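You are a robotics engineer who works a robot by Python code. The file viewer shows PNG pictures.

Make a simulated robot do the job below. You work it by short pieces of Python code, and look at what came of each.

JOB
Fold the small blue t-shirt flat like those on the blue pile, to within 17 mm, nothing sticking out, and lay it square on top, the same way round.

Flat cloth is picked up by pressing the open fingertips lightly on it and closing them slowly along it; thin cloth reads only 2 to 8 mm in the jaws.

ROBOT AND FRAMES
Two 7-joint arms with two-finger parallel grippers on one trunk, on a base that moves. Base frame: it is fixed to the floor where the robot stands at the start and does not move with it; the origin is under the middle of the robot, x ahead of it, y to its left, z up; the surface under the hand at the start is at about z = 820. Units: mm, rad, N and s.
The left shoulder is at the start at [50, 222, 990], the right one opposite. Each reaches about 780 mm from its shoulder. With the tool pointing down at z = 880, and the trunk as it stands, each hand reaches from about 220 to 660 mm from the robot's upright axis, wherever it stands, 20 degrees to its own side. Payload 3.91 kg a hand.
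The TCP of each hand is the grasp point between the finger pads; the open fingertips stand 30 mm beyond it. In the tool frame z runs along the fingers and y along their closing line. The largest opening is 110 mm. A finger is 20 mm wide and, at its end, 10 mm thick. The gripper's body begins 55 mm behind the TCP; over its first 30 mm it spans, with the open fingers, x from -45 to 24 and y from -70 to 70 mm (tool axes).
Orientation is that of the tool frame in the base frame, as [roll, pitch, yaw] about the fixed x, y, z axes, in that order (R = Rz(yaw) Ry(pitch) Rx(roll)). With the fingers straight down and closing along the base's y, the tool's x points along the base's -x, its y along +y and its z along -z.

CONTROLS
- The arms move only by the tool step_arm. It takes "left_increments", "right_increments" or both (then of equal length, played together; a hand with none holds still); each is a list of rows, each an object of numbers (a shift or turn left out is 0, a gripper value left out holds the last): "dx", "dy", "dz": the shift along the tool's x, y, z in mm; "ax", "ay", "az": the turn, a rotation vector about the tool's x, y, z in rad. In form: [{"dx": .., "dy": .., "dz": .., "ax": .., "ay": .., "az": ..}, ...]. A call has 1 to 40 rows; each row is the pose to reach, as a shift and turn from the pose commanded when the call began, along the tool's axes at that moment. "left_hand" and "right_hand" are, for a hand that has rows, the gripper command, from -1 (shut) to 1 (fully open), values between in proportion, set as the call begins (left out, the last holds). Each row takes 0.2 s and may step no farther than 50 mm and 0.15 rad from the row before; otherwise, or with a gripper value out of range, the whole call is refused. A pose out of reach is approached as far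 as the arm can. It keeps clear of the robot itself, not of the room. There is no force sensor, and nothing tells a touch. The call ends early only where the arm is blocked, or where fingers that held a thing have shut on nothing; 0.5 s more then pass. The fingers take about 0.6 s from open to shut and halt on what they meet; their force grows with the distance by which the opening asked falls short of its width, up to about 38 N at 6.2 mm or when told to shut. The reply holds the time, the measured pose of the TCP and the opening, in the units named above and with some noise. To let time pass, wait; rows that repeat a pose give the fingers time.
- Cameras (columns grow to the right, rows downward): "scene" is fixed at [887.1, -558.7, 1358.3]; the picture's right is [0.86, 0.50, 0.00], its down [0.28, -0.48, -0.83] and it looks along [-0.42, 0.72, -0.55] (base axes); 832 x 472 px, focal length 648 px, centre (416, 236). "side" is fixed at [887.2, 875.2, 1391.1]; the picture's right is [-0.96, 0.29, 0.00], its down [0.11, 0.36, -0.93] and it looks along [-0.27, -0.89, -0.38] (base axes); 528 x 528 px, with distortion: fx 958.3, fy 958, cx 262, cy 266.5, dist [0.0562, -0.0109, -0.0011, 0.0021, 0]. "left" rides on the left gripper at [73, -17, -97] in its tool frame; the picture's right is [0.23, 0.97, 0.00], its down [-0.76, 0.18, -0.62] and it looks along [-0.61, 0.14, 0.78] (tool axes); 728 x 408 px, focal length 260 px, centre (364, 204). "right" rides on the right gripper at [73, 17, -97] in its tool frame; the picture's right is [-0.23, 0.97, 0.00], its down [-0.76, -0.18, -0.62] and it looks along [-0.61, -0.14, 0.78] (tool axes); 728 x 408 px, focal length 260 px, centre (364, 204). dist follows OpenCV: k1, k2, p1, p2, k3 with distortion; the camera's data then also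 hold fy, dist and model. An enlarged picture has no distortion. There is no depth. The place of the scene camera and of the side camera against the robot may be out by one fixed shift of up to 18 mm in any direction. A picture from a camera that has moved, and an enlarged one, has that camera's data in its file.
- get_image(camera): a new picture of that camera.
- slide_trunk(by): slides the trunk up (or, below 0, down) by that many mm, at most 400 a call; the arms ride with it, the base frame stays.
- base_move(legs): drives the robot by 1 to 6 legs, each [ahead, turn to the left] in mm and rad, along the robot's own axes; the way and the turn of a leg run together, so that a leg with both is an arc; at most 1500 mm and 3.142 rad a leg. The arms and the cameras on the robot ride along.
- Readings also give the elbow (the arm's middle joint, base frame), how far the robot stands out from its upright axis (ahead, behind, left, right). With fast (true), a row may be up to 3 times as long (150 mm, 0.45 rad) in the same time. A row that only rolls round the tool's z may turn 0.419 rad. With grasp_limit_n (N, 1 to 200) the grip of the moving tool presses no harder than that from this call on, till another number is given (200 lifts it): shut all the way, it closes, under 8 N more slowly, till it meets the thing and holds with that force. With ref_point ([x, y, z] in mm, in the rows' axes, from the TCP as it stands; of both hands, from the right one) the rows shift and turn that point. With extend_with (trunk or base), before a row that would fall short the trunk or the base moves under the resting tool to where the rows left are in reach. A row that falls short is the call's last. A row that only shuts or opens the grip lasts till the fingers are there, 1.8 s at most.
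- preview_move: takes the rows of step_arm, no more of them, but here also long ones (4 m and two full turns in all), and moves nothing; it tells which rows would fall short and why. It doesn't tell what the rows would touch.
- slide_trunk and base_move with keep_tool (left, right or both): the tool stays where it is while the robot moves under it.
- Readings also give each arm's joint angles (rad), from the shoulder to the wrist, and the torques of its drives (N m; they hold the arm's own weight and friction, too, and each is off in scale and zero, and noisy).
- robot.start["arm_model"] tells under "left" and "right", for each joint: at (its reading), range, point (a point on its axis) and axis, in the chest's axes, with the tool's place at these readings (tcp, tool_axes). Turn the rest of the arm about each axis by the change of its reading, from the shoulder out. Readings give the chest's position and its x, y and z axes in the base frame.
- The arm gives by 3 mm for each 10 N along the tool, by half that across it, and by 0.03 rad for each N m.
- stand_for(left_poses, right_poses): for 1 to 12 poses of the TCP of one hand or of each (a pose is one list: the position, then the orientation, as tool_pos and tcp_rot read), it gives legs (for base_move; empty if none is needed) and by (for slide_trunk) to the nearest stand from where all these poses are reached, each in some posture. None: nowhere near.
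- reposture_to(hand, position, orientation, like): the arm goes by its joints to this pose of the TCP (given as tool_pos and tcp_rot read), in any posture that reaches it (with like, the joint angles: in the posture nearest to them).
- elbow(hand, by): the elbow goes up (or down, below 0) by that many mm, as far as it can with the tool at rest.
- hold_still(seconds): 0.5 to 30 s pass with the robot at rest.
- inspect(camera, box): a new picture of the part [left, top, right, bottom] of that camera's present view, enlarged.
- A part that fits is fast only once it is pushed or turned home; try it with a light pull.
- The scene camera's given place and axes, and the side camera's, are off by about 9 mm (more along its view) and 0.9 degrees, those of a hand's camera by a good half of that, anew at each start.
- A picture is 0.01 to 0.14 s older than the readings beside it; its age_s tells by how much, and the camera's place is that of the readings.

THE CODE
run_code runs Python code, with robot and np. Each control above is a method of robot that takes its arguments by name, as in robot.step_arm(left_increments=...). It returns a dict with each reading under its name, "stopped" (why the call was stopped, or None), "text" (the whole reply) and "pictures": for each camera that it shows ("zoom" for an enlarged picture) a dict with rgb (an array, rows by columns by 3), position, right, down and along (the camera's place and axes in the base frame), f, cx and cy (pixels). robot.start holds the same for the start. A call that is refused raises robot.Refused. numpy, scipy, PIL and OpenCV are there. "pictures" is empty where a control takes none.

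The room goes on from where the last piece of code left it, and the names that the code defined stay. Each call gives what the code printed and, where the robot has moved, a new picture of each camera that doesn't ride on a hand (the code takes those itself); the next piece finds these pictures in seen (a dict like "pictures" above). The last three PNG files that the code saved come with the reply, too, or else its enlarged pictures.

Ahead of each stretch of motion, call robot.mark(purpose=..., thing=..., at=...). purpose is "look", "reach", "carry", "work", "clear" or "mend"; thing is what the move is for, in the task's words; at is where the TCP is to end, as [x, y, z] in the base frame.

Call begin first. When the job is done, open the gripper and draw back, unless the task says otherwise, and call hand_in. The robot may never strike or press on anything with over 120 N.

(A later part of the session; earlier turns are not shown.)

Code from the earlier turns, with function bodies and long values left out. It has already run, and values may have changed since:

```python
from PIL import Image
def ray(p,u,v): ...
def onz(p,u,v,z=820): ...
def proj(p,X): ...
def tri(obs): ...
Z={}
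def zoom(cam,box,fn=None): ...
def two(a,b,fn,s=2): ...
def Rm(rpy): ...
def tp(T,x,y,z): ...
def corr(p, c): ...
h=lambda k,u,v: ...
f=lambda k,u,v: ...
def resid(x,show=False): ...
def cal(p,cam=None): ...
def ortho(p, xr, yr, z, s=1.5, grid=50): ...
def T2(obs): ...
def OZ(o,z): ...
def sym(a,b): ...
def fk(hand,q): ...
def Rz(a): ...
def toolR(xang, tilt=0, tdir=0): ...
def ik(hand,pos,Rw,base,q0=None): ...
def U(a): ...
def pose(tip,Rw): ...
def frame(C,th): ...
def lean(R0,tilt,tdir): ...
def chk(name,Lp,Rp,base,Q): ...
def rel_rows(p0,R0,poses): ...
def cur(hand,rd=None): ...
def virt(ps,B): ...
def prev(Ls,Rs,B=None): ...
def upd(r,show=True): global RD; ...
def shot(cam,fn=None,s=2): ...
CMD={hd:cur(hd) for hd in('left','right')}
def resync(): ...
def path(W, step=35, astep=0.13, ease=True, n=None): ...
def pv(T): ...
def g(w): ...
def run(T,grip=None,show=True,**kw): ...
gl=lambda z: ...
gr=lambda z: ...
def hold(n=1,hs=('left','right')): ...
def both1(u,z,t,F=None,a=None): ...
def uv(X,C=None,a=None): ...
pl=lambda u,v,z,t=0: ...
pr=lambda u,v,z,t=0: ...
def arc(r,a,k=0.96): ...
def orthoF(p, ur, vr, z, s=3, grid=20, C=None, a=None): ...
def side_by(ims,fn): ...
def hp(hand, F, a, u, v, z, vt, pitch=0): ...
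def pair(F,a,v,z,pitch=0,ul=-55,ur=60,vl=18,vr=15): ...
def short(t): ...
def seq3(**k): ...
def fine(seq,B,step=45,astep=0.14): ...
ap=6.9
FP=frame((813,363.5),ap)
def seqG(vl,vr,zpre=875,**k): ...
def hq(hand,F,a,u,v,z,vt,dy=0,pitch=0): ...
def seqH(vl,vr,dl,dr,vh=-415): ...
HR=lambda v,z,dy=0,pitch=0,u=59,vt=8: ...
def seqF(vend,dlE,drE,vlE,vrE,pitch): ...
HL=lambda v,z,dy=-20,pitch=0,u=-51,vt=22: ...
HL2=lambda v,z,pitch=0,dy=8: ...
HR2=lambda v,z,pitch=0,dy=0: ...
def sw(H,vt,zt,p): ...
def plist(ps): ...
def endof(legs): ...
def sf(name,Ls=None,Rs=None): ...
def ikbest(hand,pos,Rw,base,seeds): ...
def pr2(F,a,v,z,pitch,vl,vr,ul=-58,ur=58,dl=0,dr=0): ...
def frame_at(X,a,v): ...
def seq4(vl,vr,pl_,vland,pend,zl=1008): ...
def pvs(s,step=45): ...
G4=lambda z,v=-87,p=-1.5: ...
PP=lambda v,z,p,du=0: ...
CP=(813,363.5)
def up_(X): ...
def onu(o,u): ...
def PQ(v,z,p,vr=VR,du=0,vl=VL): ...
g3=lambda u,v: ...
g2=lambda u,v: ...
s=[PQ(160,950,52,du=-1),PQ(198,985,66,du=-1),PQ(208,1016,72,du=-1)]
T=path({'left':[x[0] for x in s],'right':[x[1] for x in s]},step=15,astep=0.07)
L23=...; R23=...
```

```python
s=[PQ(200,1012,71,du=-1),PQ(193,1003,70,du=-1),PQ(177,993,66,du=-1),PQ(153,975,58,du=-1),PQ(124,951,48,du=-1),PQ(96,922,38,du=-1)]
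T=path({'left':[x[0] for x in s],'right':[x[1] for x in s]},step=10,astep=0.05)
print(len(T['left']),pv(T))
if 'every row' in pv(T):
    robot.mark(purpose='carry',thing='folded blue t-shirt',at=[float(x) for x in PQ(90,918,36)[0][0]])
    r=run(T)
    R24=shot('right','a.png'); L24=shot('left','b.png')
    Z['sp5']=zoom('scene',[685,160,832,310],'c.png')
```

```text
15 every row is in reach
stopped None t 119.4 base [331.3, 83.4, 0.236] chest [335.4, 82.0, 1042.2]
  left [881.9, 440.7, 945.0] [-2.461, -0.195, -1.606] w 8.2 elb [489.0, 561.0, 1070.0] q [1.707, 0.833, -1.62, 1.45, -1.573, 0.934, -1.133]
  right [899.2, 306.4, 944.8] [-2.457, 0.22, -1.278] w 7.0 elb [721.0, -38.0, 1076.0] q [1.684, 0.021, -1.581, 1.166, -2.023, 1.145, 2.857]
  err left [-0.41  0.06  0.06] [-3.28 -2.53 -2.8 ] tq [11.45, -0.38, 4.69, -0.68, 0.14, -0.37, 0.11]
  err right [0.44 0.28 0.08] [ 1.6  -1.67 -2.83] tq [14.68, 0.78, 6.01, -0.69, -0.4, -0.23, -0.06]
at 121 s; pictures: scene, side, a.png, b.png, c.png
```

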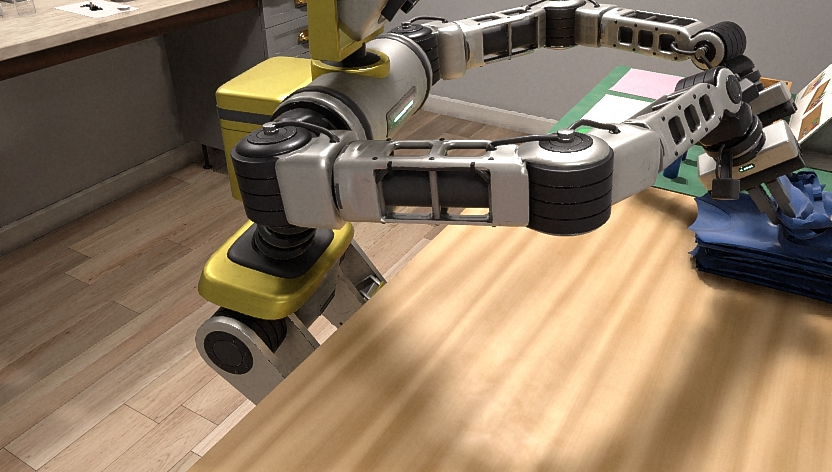

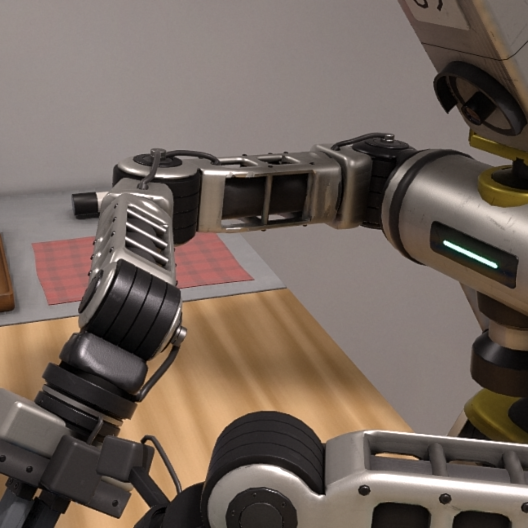

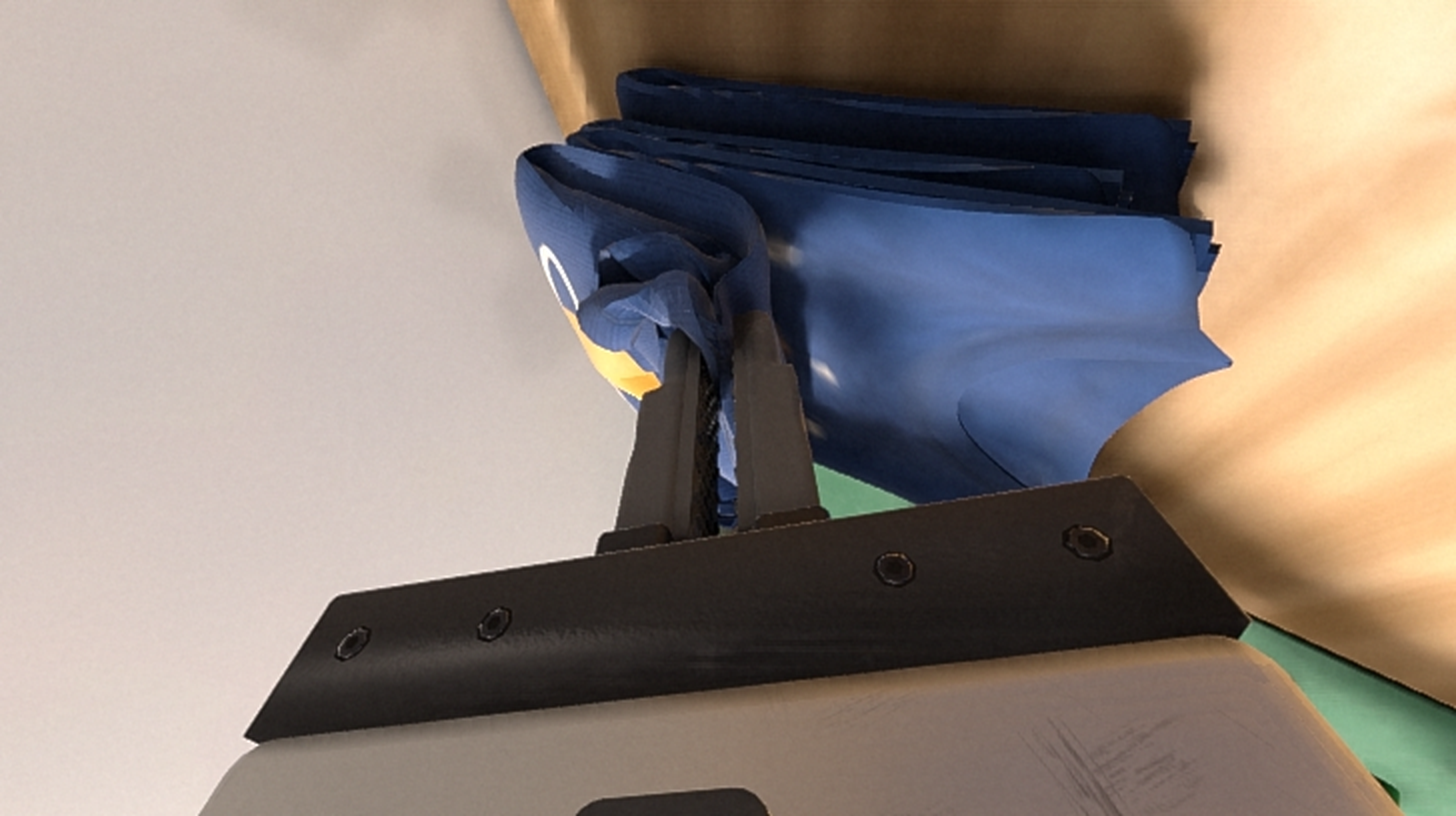

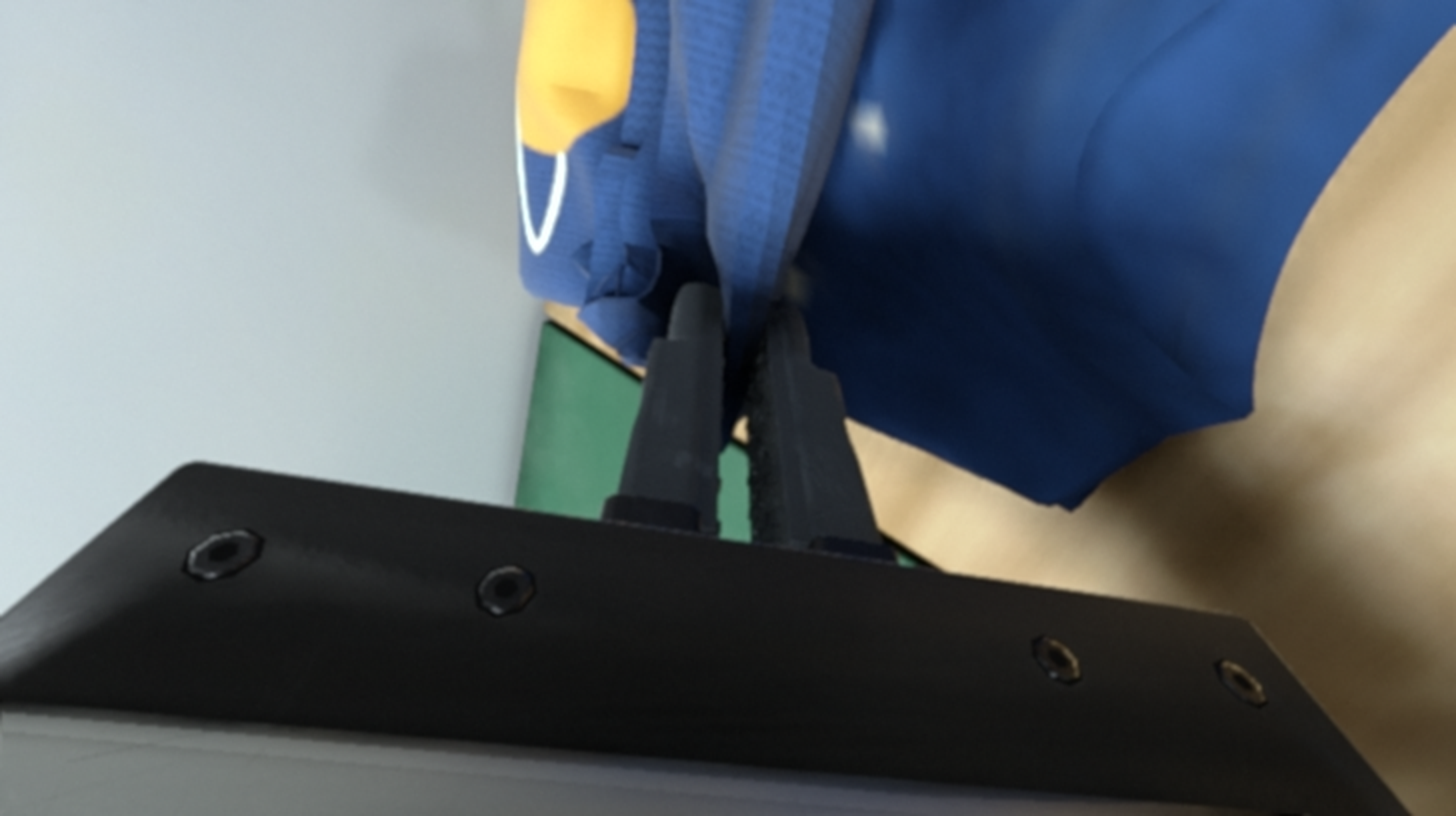

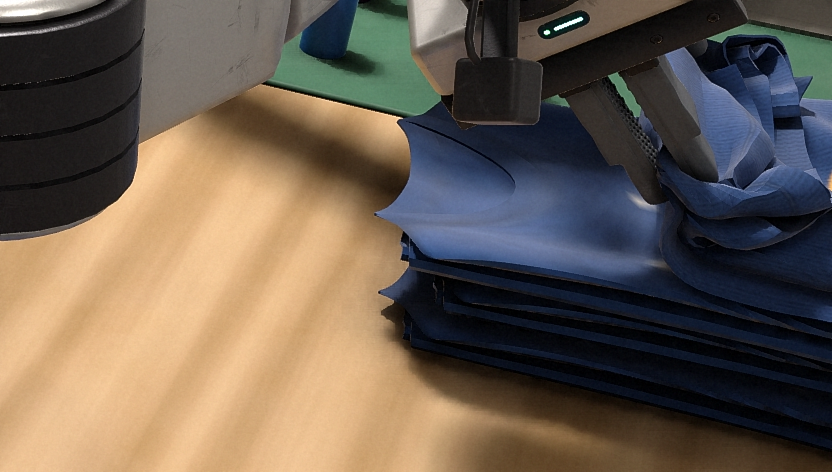

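```python
Z['rp5']=zoom('right',[245,20,445,200],'a.png')
print('peakR',up_(OZ(f('sp5',373,214),871.4)))
for u in (78,84): print(u,'fold',up_(onu((R24,521/2,155/2),u)),up_(onu((R24,545/2,144/2),u)),'belly',up_(onu((R24,755/2,215/2),u)),up_(onu((R24,700/2,175/2),u)),'top far',up_(onu((R24,566/2,141/2),u)))
print('fold left',up_(onu((L24,522/2,280/2),-82)),up_(onu((L24,522/2,280/2),-75)),'ring ends',up_(OZ((L24,537/2,252/2),905)),up_(OZ((R24,543/2,245/2),905)))
print('belly tri',*[up_(x) if i==0 else x for i,x in enumerate(T2([(R24,750/2,210/2),f('sp5',668,268)]))])
```

```text
peakR [ 49.9 -16.9 871.4]
78 fold [ 78.  215.4 883.9] [ 78.  210.1 875.1] belly [ 78.  102.6 888.7] [ 78.  131.6 876.3] top far [ 78.  201.5 871.2]
84 fold [ 84.  202.4 890.9] [ 84.  197.4 882.7] belly [ 84.   97.  895.4] [ 84.  124.1 883.9] top far [ 84.  189.4 879.1]
fold left [-82.  211.6 900.4] [-75.  188.3 917.2] ring ends [-67.2 197.4 905. ] [ 55.7 197.2 905. ]
belly tri [ 84.3  99.4 894.6] [array([-0.4,  0.3]), array([-0.6,  0.4])]
at 121 s; pictures: a.png
```

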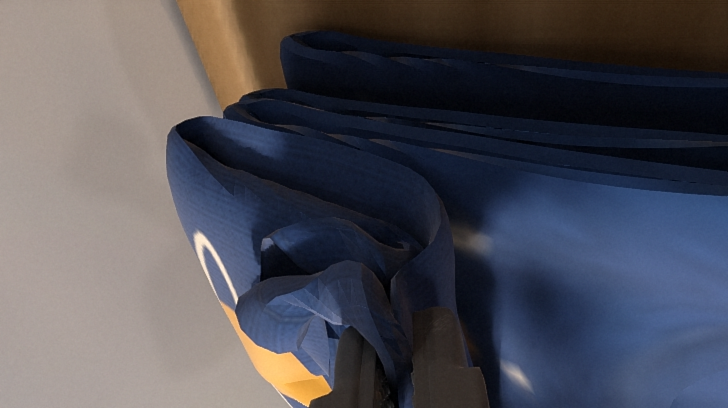

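```python
s=[PQ(86,916,39,du=-1),PQ(77,912,40,du=-1)]
T1={'left':[x[0] for x in s],'right':[x[1] for x in s]}
robot.mark(purpose='carry',thing='folded blue t-shirt',at=[float(x) for x in s[-1][0][0]])
r=run(T1,show=False)
R25=shot('right','a.png',1)
s=[PQ(70,915,40,du=-1),PQ(42,932,40,du=-1),PQ(25,965,36,du=-1),PQ(45,1000,30,du=-1)]
T=path({'left':[x[0] for x in s],'right':[x[1] for x in s]},step=14,astep=0.06)
T={hd:[CMD[hd]]+T[hd] for hd in T}
print(len(T['left']),pv(T))
if 'every row' in pv(T):
    robot.mark(purpose='clear',thing='folded blue t-shirt',at=[float(x) for x in s[-1][0][0]])
    r=run(T,grip={'left':38,'right':38},grasp_limit_n=200)
    R26=shot('right','a.png'); L26=shot('left','b.png')
    Z['sp6']=zoom('scene',[685,160,832,310],'c.png')
```

```text
12 every row is in reach
stopped None t 126.6 base [331.3, 83.4, 0.236] chest [335.4, 81.9, 1039.9]
  left [834.9, 434.8, 1025.7] [-2.606, -0.211, -1.576] w 38.2 elb [475.0, 561.0, 1109.0] q [1.904, 0.85, -1.585, 1.473, -1.407, 1.255, -1.108]
  right [851.7, 300.2, 1024.6] [-2.602, 0.244, -1.307] w 37.8 elb [716.0, -34.0, 1098.0] q [1.751, 0.002, -1.325, 1.182, -1.908, 1.445, 2.793]
  err left [-0.12 -0.12  0.49] [ 0.08  1.13 -1.85] tq [11.53, -2.67, 4.64, -1.25, 0.13, -0.39, 0.1]
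  err right [ 0.26 -0.19 -0.37] [2.54 1.97 1.27] tq [13.94, 0.92, 6.03, -0.06, -0.55, -0.46, -0.03]
at 127 s; pictures: scene, side, a.png, b.png, c.png
```

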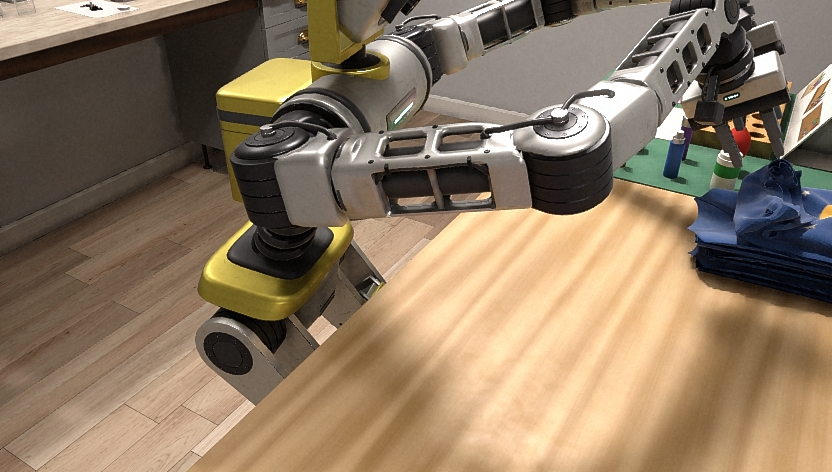

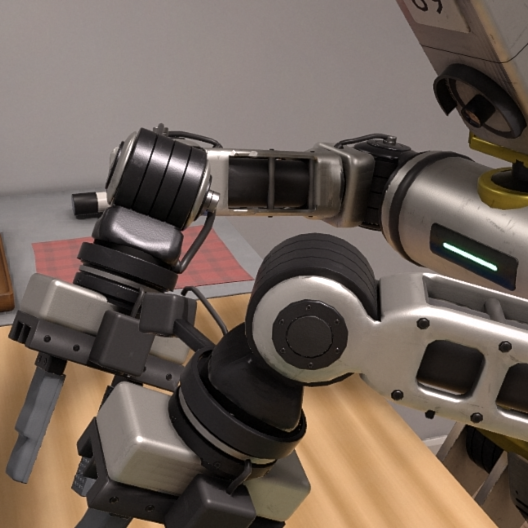

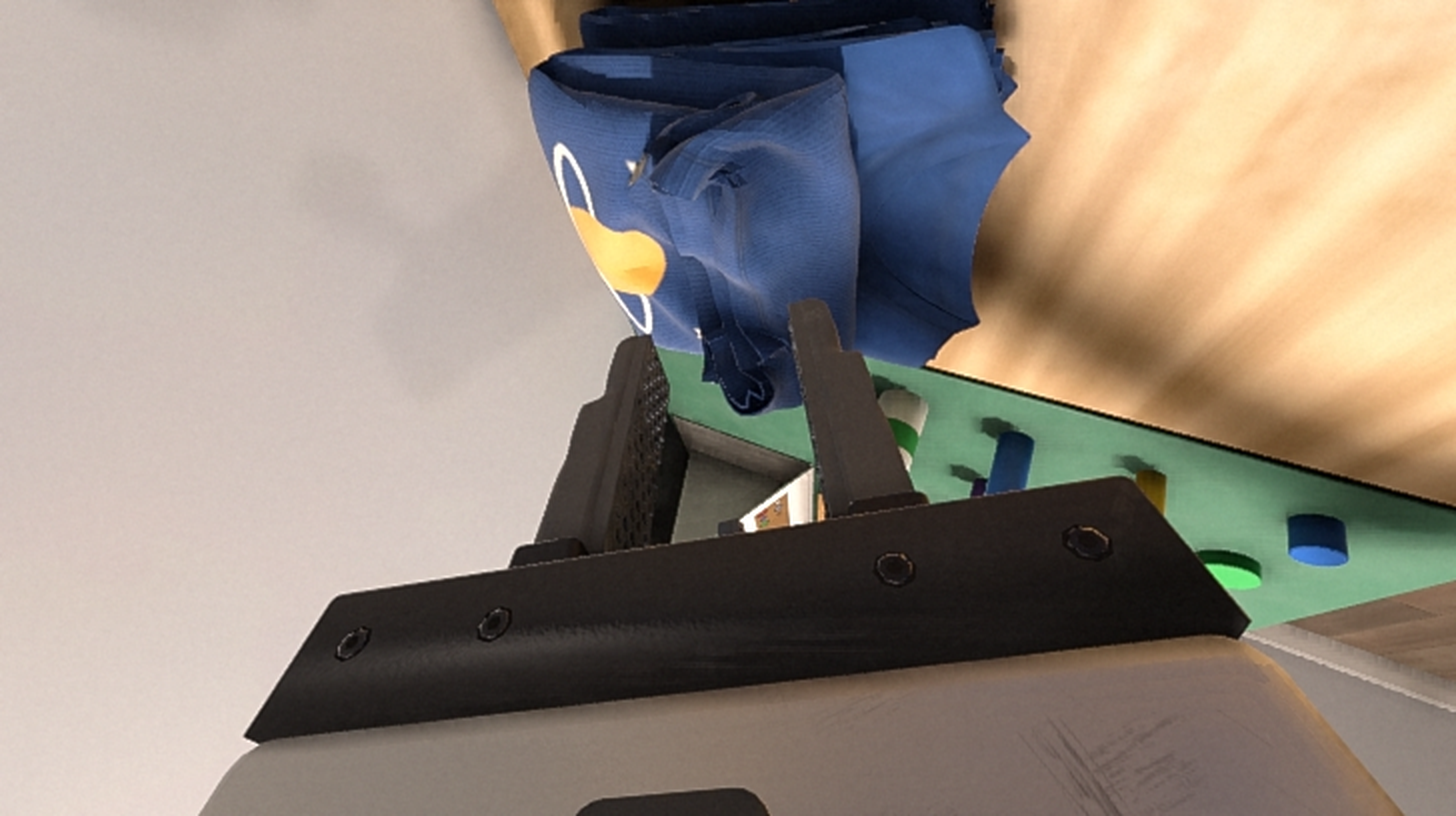

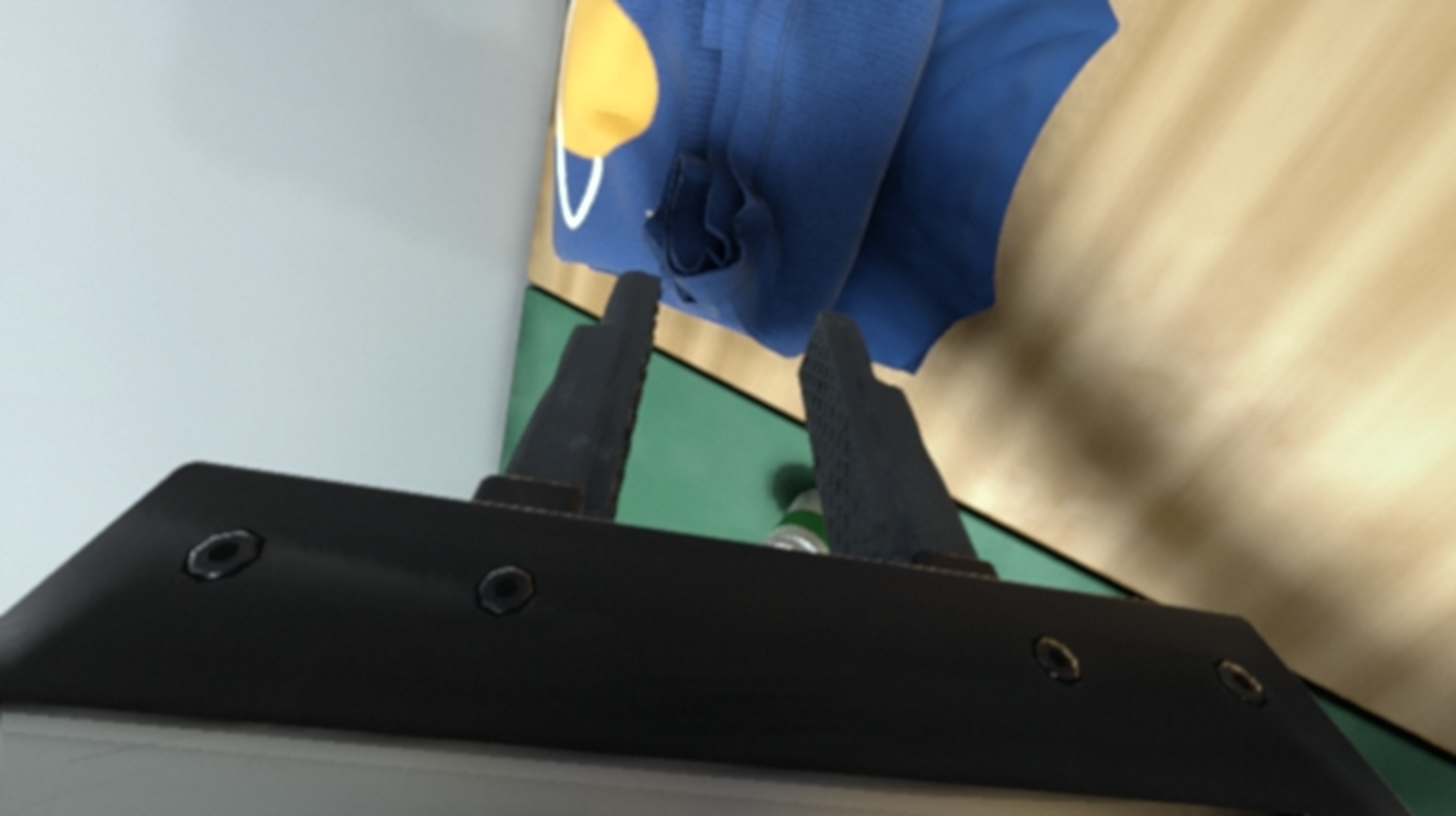

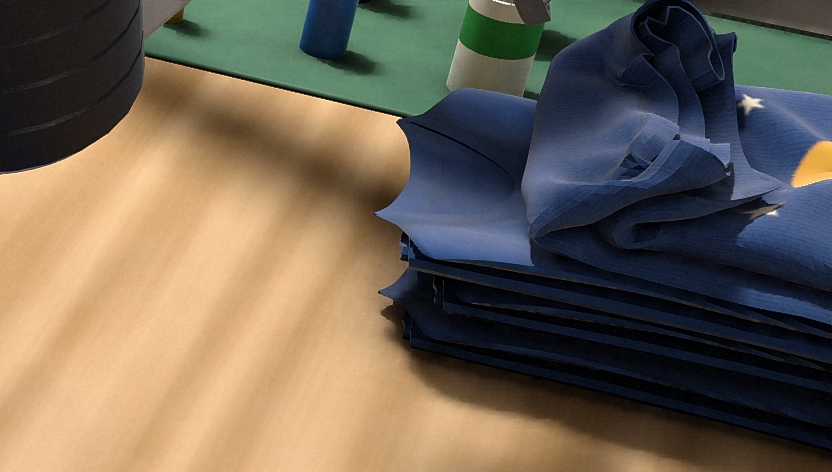

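```python
Z['rp6']=zoom('right',[255,15,445,215]); Image.fromarray(Z['rp6']['rgb']).resize((1456,816),Image.LANCZOS).save('a.png')
Z['sp7']=zoom('scene',[725,155,832,250]); Image.fromarray(Z['sp7']['rgb']).resize((1456,826),Image.LANCZOS).save('b.png')
def TP(name,o):
    X,e=T2(o); print(name,up_(X),e)
TP('starR',[f('sp6',765,211),(R26,635/2,167/2)])
TP('starL',[f('sp6',751,103),(R26,699/2,334/2),(L26,650/2,214/2)])
TP('peakR',[f('sp6',785,185),(R26,628/2,183/2)])
TP('hem apex R',[f('sp6',531,236),(R26,838/2,75/2)])
TP('ring L',[(R26,647/2,333/2),(L26,574/2,226/2)])
TP('flap R',[f('sp6',729,147),(R26,655/2,188/2)])
TP('flap L',[f('sp6',722,80),(R26,690/2,258/2),(L26,680/2,155/2)])
TP('peakL',[f('sp6',737,35),(R26,703/2,381/2),(L26,648/2,232/2)])
print('top peakR',up_(OZ(f('sp6',373,213),871.4)))
```

```text
starR [ 54.8 131.  914.8] [array([-1. ,  0.7]), array([-0.4,  0.3])]
starL [-49.  129.9 916.8] [array([ 1.2, -1.8]), array([-0.7, -0.6]), array([1.4, 0.7])]
peakR [ 51.  133.6 924. ] [array([-7.3,  5.2]), array([-3. ,  2.6])]
hem apex R [ 81.2  45.9 894.4] [array([-0.2,  0. ]), array([-0.1,  0. ])]
ring L [-64.1 174.3 914.6] [array([-0.2,  0. ]), array([0.3, 0.1])]
flap R [ 61.7 106.3 940.6] [array([-9.6,  6.4]), array([-4.5,  3.6])]
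flap L [-12.6 115.7 924.9] [array([ 4.2, 33.8]), array([ 2.8, 22. ]), array([  3.1, -14.8])]
peakL [-52.7 113.5 945.2] [array([-4.8,  0.6]), array([-0.6, -0.4]), array([-1.8,  0.3])]
top peakR [ 49.  -16.9 871.4]
at 127 s; pictures: a.png, b.png
```

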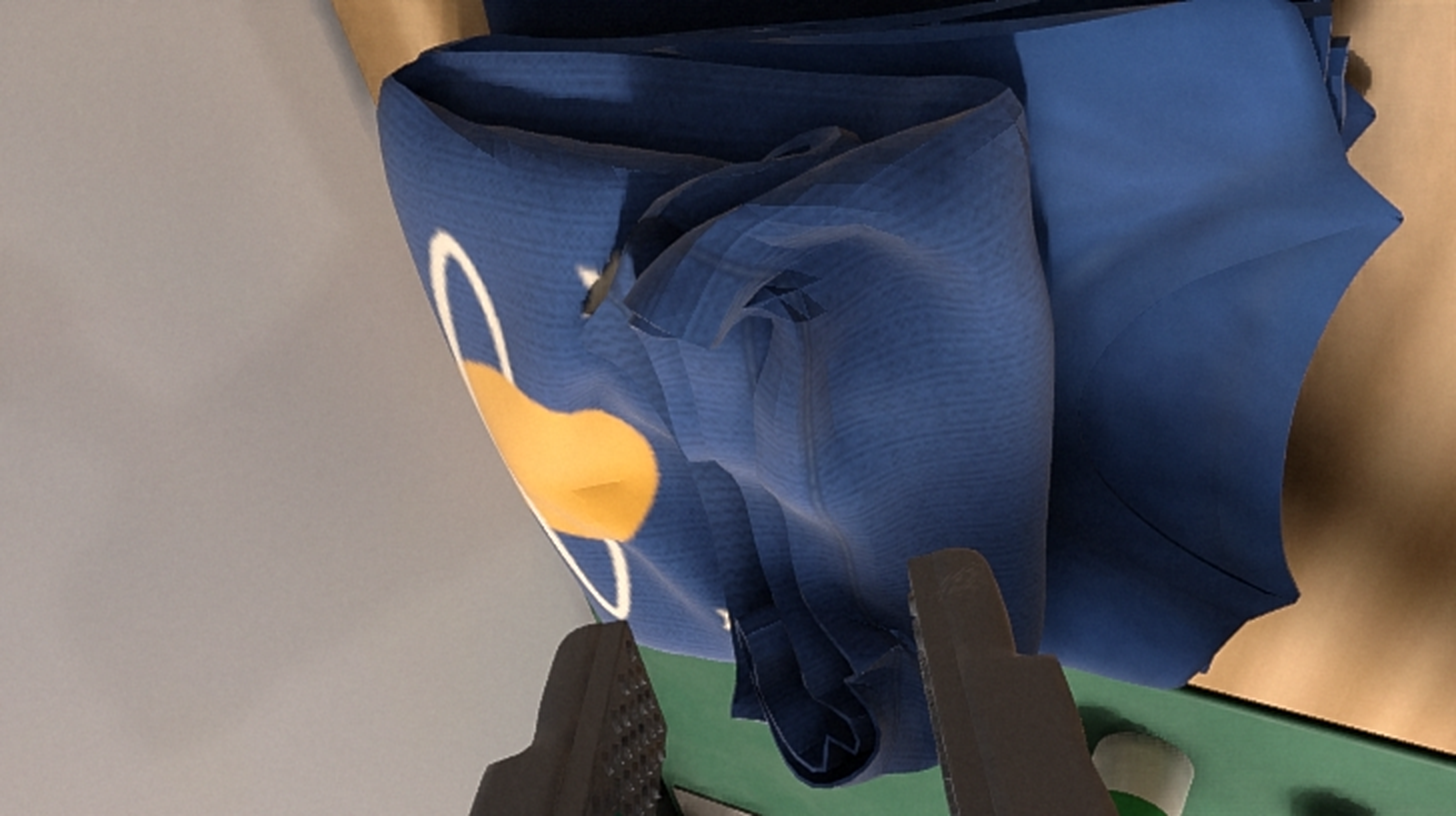

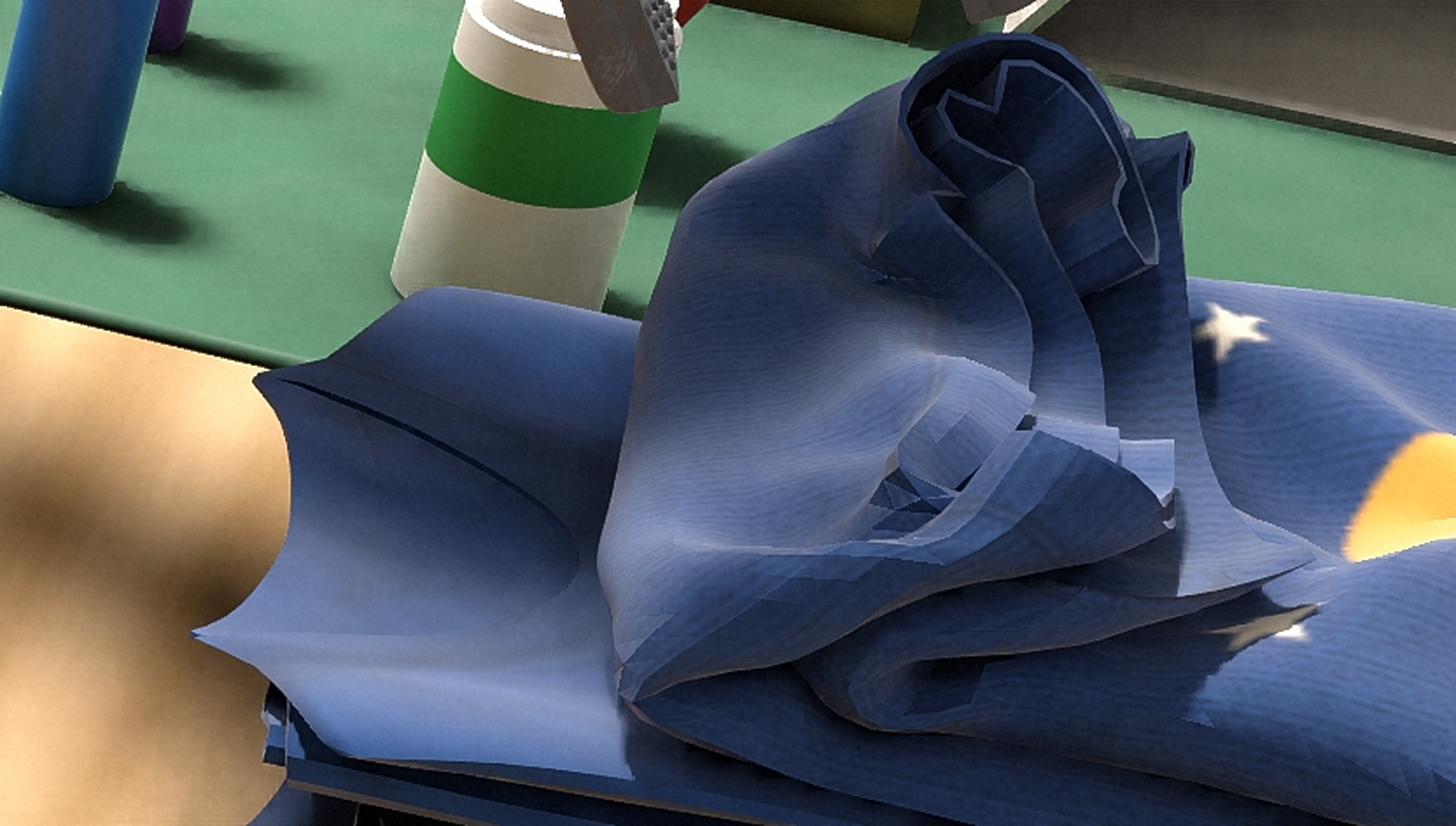

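```python
def ST(v,z,p,vl=10,vr=26,ul=-55,ur=52): return hq('left',FP,ap,ul,v,z,vl,0,p),hq('right',FP,ap,ur,v,z+1.5,vr,0,p)
def stroke(p0,p1):
    sa=[ST(120,985,p0+4),ST(156,948,p0+2),ST(157,921,p0)]
    Ta=path({'left':[x[0] for x in sa],'right':[x[1] for x in sa]},step=22,astep=0.1,ease=False)
    sv=dict(CMD)
    for hd in Ta: CMD[hd]=Ta[hd][-1]
    sb=[ST(v,z,p0+(p1-p0)*(157-v)/172) for v,z in ((145,917),(120,915),(80,911),(30,907),(-15,904))]+[ST(-34,912,p1)]
    Tb=path({'left':[x[0] for x in sb],'right':[x[1] for x in sb]},step=10,ease=False)
    for hd in Tb: CMD[hd]=Tb[hd][-1]
    sc=[ST(-45,950,p1+6),ST(-30,1000,22)]
    Tc=path({'left':[x[0] for x in sc],'right':[x[1] for x in sc]},step=26,astep=0.12,ease=False)
    CMD.update(sv)
    return {hd:Ta[hd]+Tb[hd]+Tc[hd] for hd in Ta}
for p0,p1 in ((26,-5),(28,0),(30,3),(32,5)):
    T=stroke(p0,p1); print(p0,p1,len(T['left']),short(pv(T)))
```

```text
26 -5 31 every row is in reach
28 0 31 every row is in reach
30 3 31 every row is in reach
32 5 30 every row is in reach
at 127 s; pictures: scene, side
```

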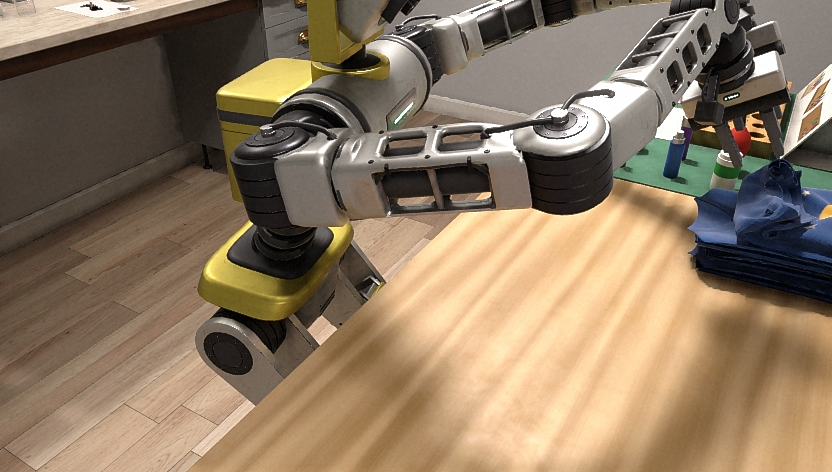

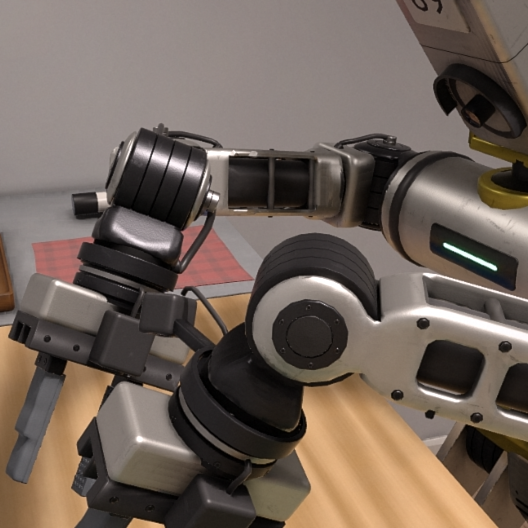

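```python
T=stroke(26,-5)
robot.mark(purpose='work',thing='collar end of the folded blue t-shirt',at=[float(x) for x in ST(-15,904,-5)[0][0]])
r=run(T,grip={'left':0,'right':0})
R27=shot('right','a.png'); L27=shot('left','b.png')
Z['sp8']=zoom('scene',[675,150,832,310]); Image.fromarray(Z['sp8']['rgb']).resize((1456,826),Image.LANCZOS).save('c.png')
```

```text
stopped None t 133.3 base [331.3, 83.4, 0.236] chest [335.5, 82.0, 1039.7]
  left [765.0, 417.9, 1027.9] [-2.749, -0.162, -1.518] w 0.0 elb [448.0, 573.0, 1115.0] q [1.974, 0.939, -1.574, 1.703, -1.384, 1.443, -0.929]
  right [780.8, 293.7, 1027.0] [-2.716, 0.417, -1.267] w 0.0 elb [727.0, -65.0, 1079.0] q [1.679, 0.108, -1.216, 1.48, -1.817, 1.452, 2.96]
  err left [ 0.   -0.44  0.51] [-0.12 -3.24 -1.15] tq [10.37, -2.57, 4.46, -1.92, 0.07, -0.17, 0.1]
  err right [-0.22 -0.3   0.5 ] [-0.64 -3.2   1.38] tq [12.95, 1.03, 6.41, -0.14, -0.24, -0.35, -0.04]
at 133 s; pictures: scene, side, a.png, b.png, c.png
```

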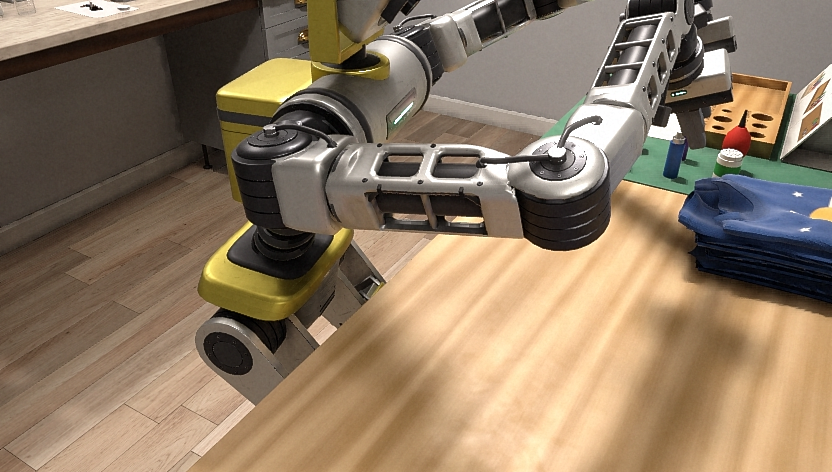

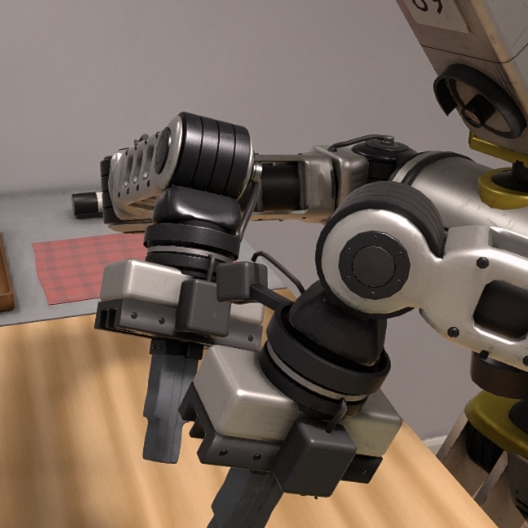

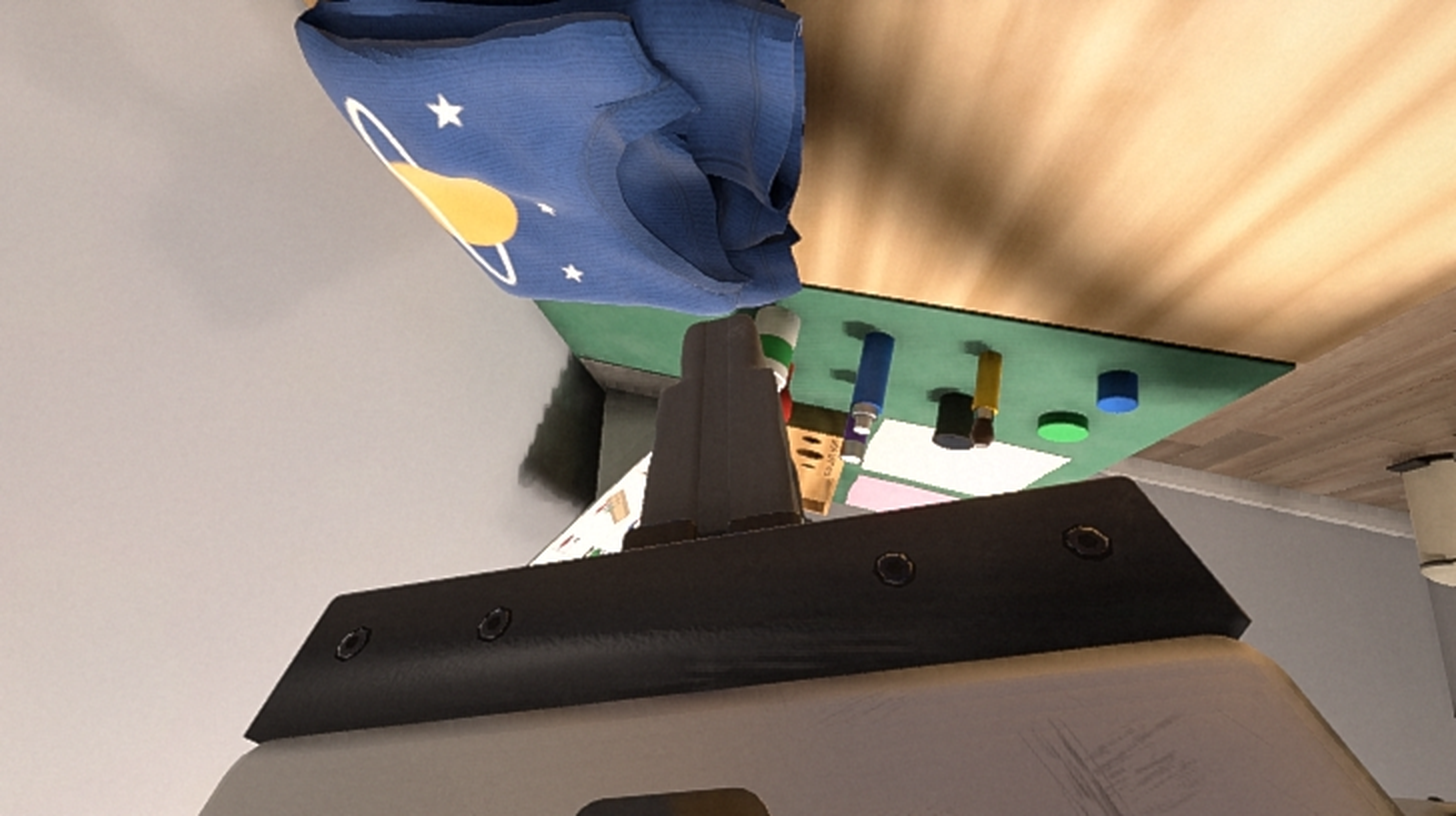

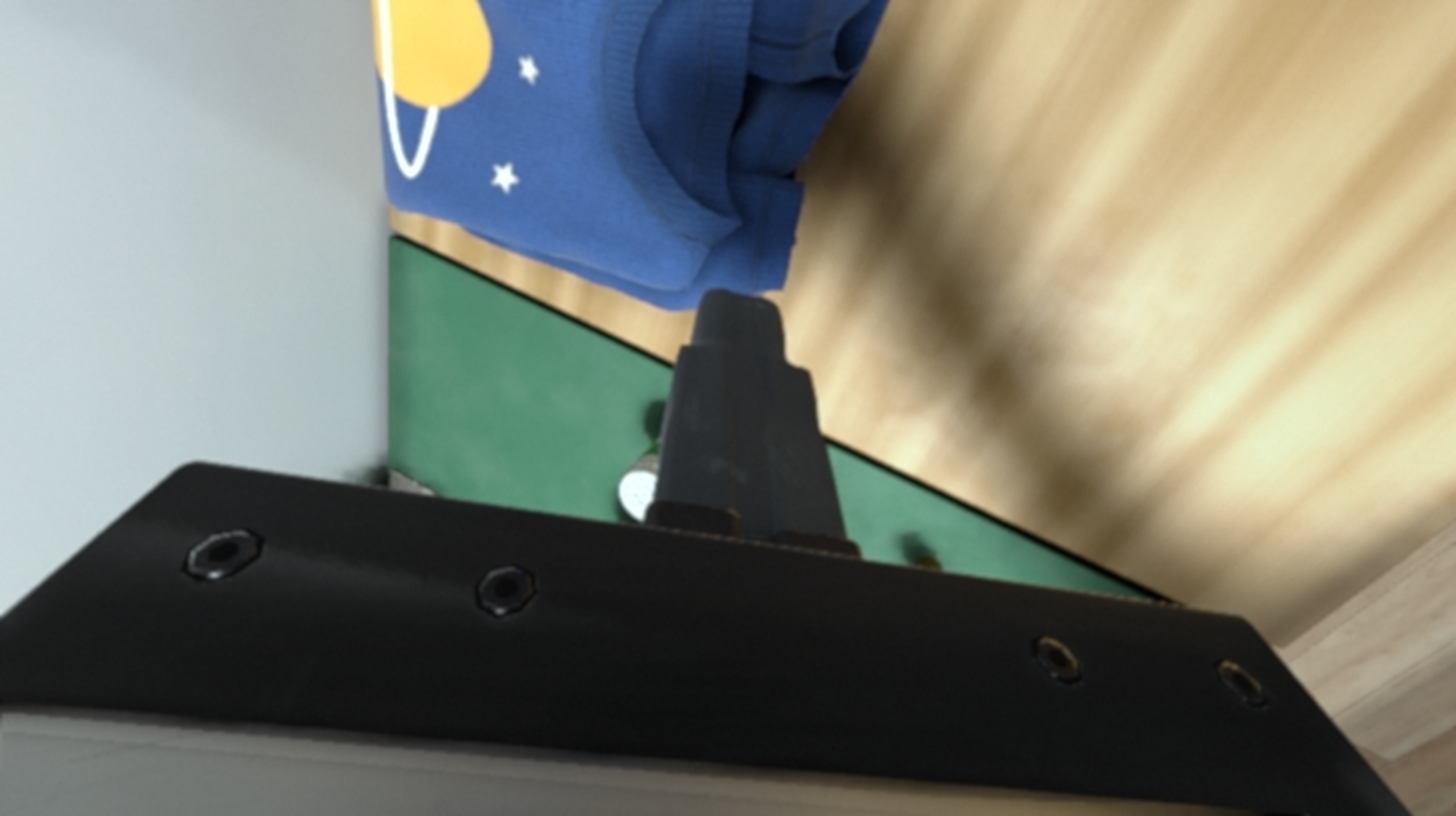

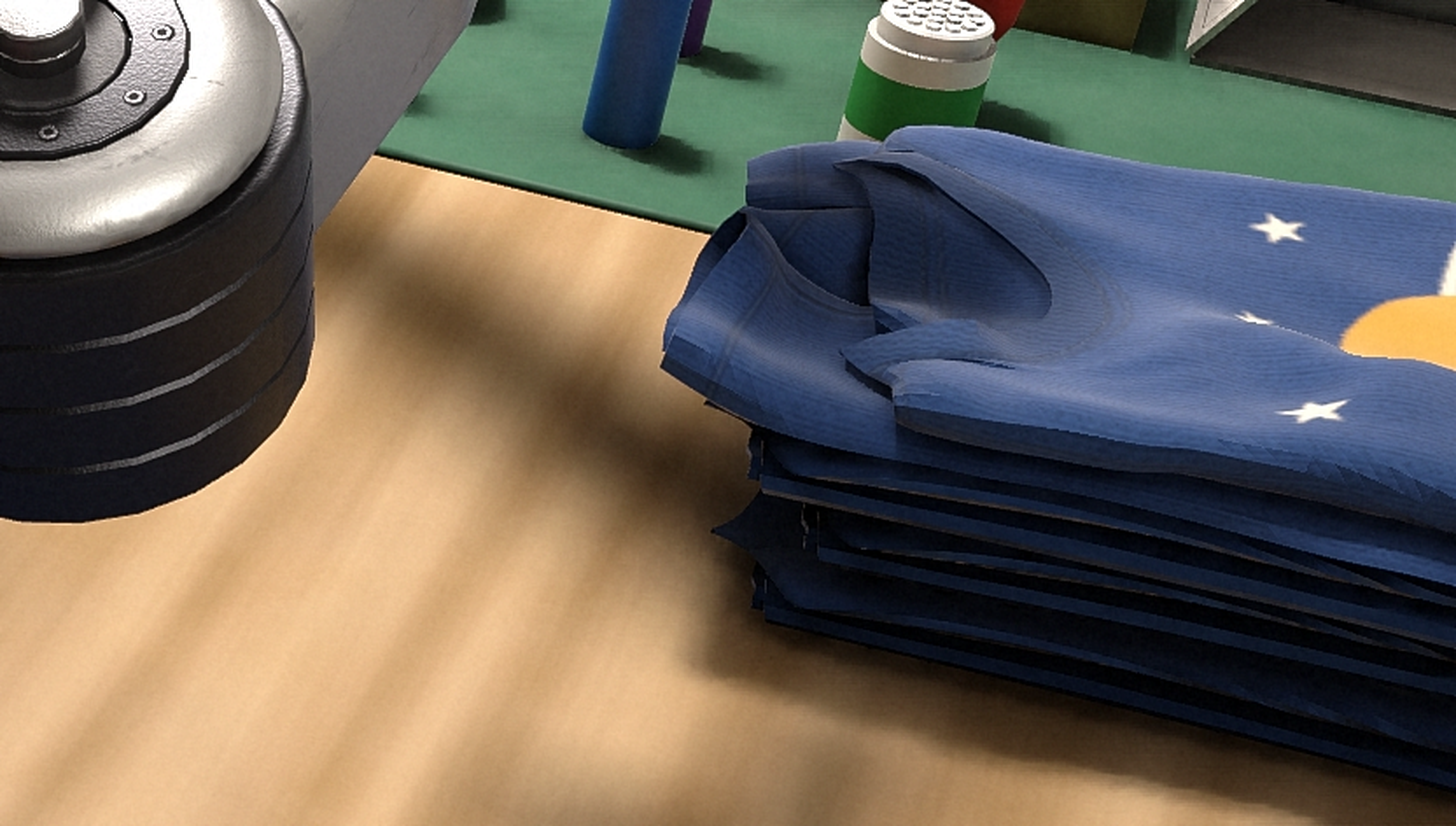

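```python
k8=lambda u,v:(Z['sp8'],u/1.75,v/1.75)
TP('starR',[k8(1313,411),(R27,445/2,111/2)])
TP('starM',[k8(1252,319),(R27,546/2,208/2),(L27,528/2,69/2)])
TP('starL',[k8(1278,229),(R27,572/2,273/2),(L27,504/2,177/2)])
TP('peakR',[k8(839,353),(R27,698/2,108/2)])
TP('peakL',[k8(834,164),(R27,752/2,279/2),(L27,741/2,224/2)])
TP('shR',[k8(897,420),(R27,632/2,18/2)])
TP('shL',[k8(890,135),(L27,692/2,287/2)])
TP('hem R corner',[k8(661,366),(R27,801/2,22/2)])
TP('hem L corner',[k8(748,162),(R27,801/2,290/2),(L27,783/2,289/2)])
TP('flapL inner',[k8(746,207),(R27,801/2,238/2),(L27,803/2,183/2)])
TP('ring L',[(R27,513/2,283/2),(L27,411/2,177/2)])
print('fold R',up_(onu((R27,297/2,22/2),80)),up_(onu((R27,297/2,22/2),85)),'fold L',up_(OZ((L27,388/2,200/2),900)))
print('top shirt shR',up_(OZ(k8(812,478),877.6)),'before',up_(OZ(f('sp6',425,260),877.6)))
def oP(p,z,s=2.6): return orthoF(p,(-120,125),(-60,250),z,s,20,CP,ap)
side_by([oP(p,905) for p in (R27,L27,Z['sp8'])],'a.png')
```

```text
starR [ 53.1 125.3 908.1] [array([-1.2,  1.2]), array([-0.4,  0.7])]
starM [ -8.  114.2 901.3] [array([-1.6,  0.2]), array([-1. , -0.1]), array([0.3, 0.7])]
starL [-53.6 119.7 908.6] [array([-2. , -0.2]), array([-1. , -0.4]), array([0. , 0.8])]
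peakR [ 43.7  13.7 892.3] [array([ 0.1, -0. ]), array([ 0., -0.])]
peakL [-43.6   2.5 907.4] [array([-1.2, -0.1]), array([-0.8, -0.1]), array([0.3, 0.4])]
shR [ 78.1  29.3 893.7] [array([-1.5,  0.7]), array([-0.8,  0.7])]
shL [-75.2  18.1 906. ] [array([ 2. , -0.4]), array([1.1, 0.1])]
hem R corner [ 74.4 -30.5 893.1] [array([-0.5,  0.1]), array([-0.3,  0.2])]
hem L corner [-67.5 -19.4 892.7] [array([ 0.5, -1.6]), array([-0.5, -1. ]), array([0.7, 0.6])]
flapL inner [-23.2 -19.1 897. ] [array([-3.5,  1.3]), array([-5.1,  1. ]), array([3.9, 1.4])]
ring L [-64.8 167.9 914.4] [array([-0.6,  0.2]), array([0.9, 0.3])]
fold R [ 80.  197.6 886.3] [ 85.  183.5 895.7] fold L [-84.1 202.  900. ]
top shirt shR [ 89.2  13.2 877.6] before [ 92.1   7.5 877.6]
at 133 s; pictures: a.png
```

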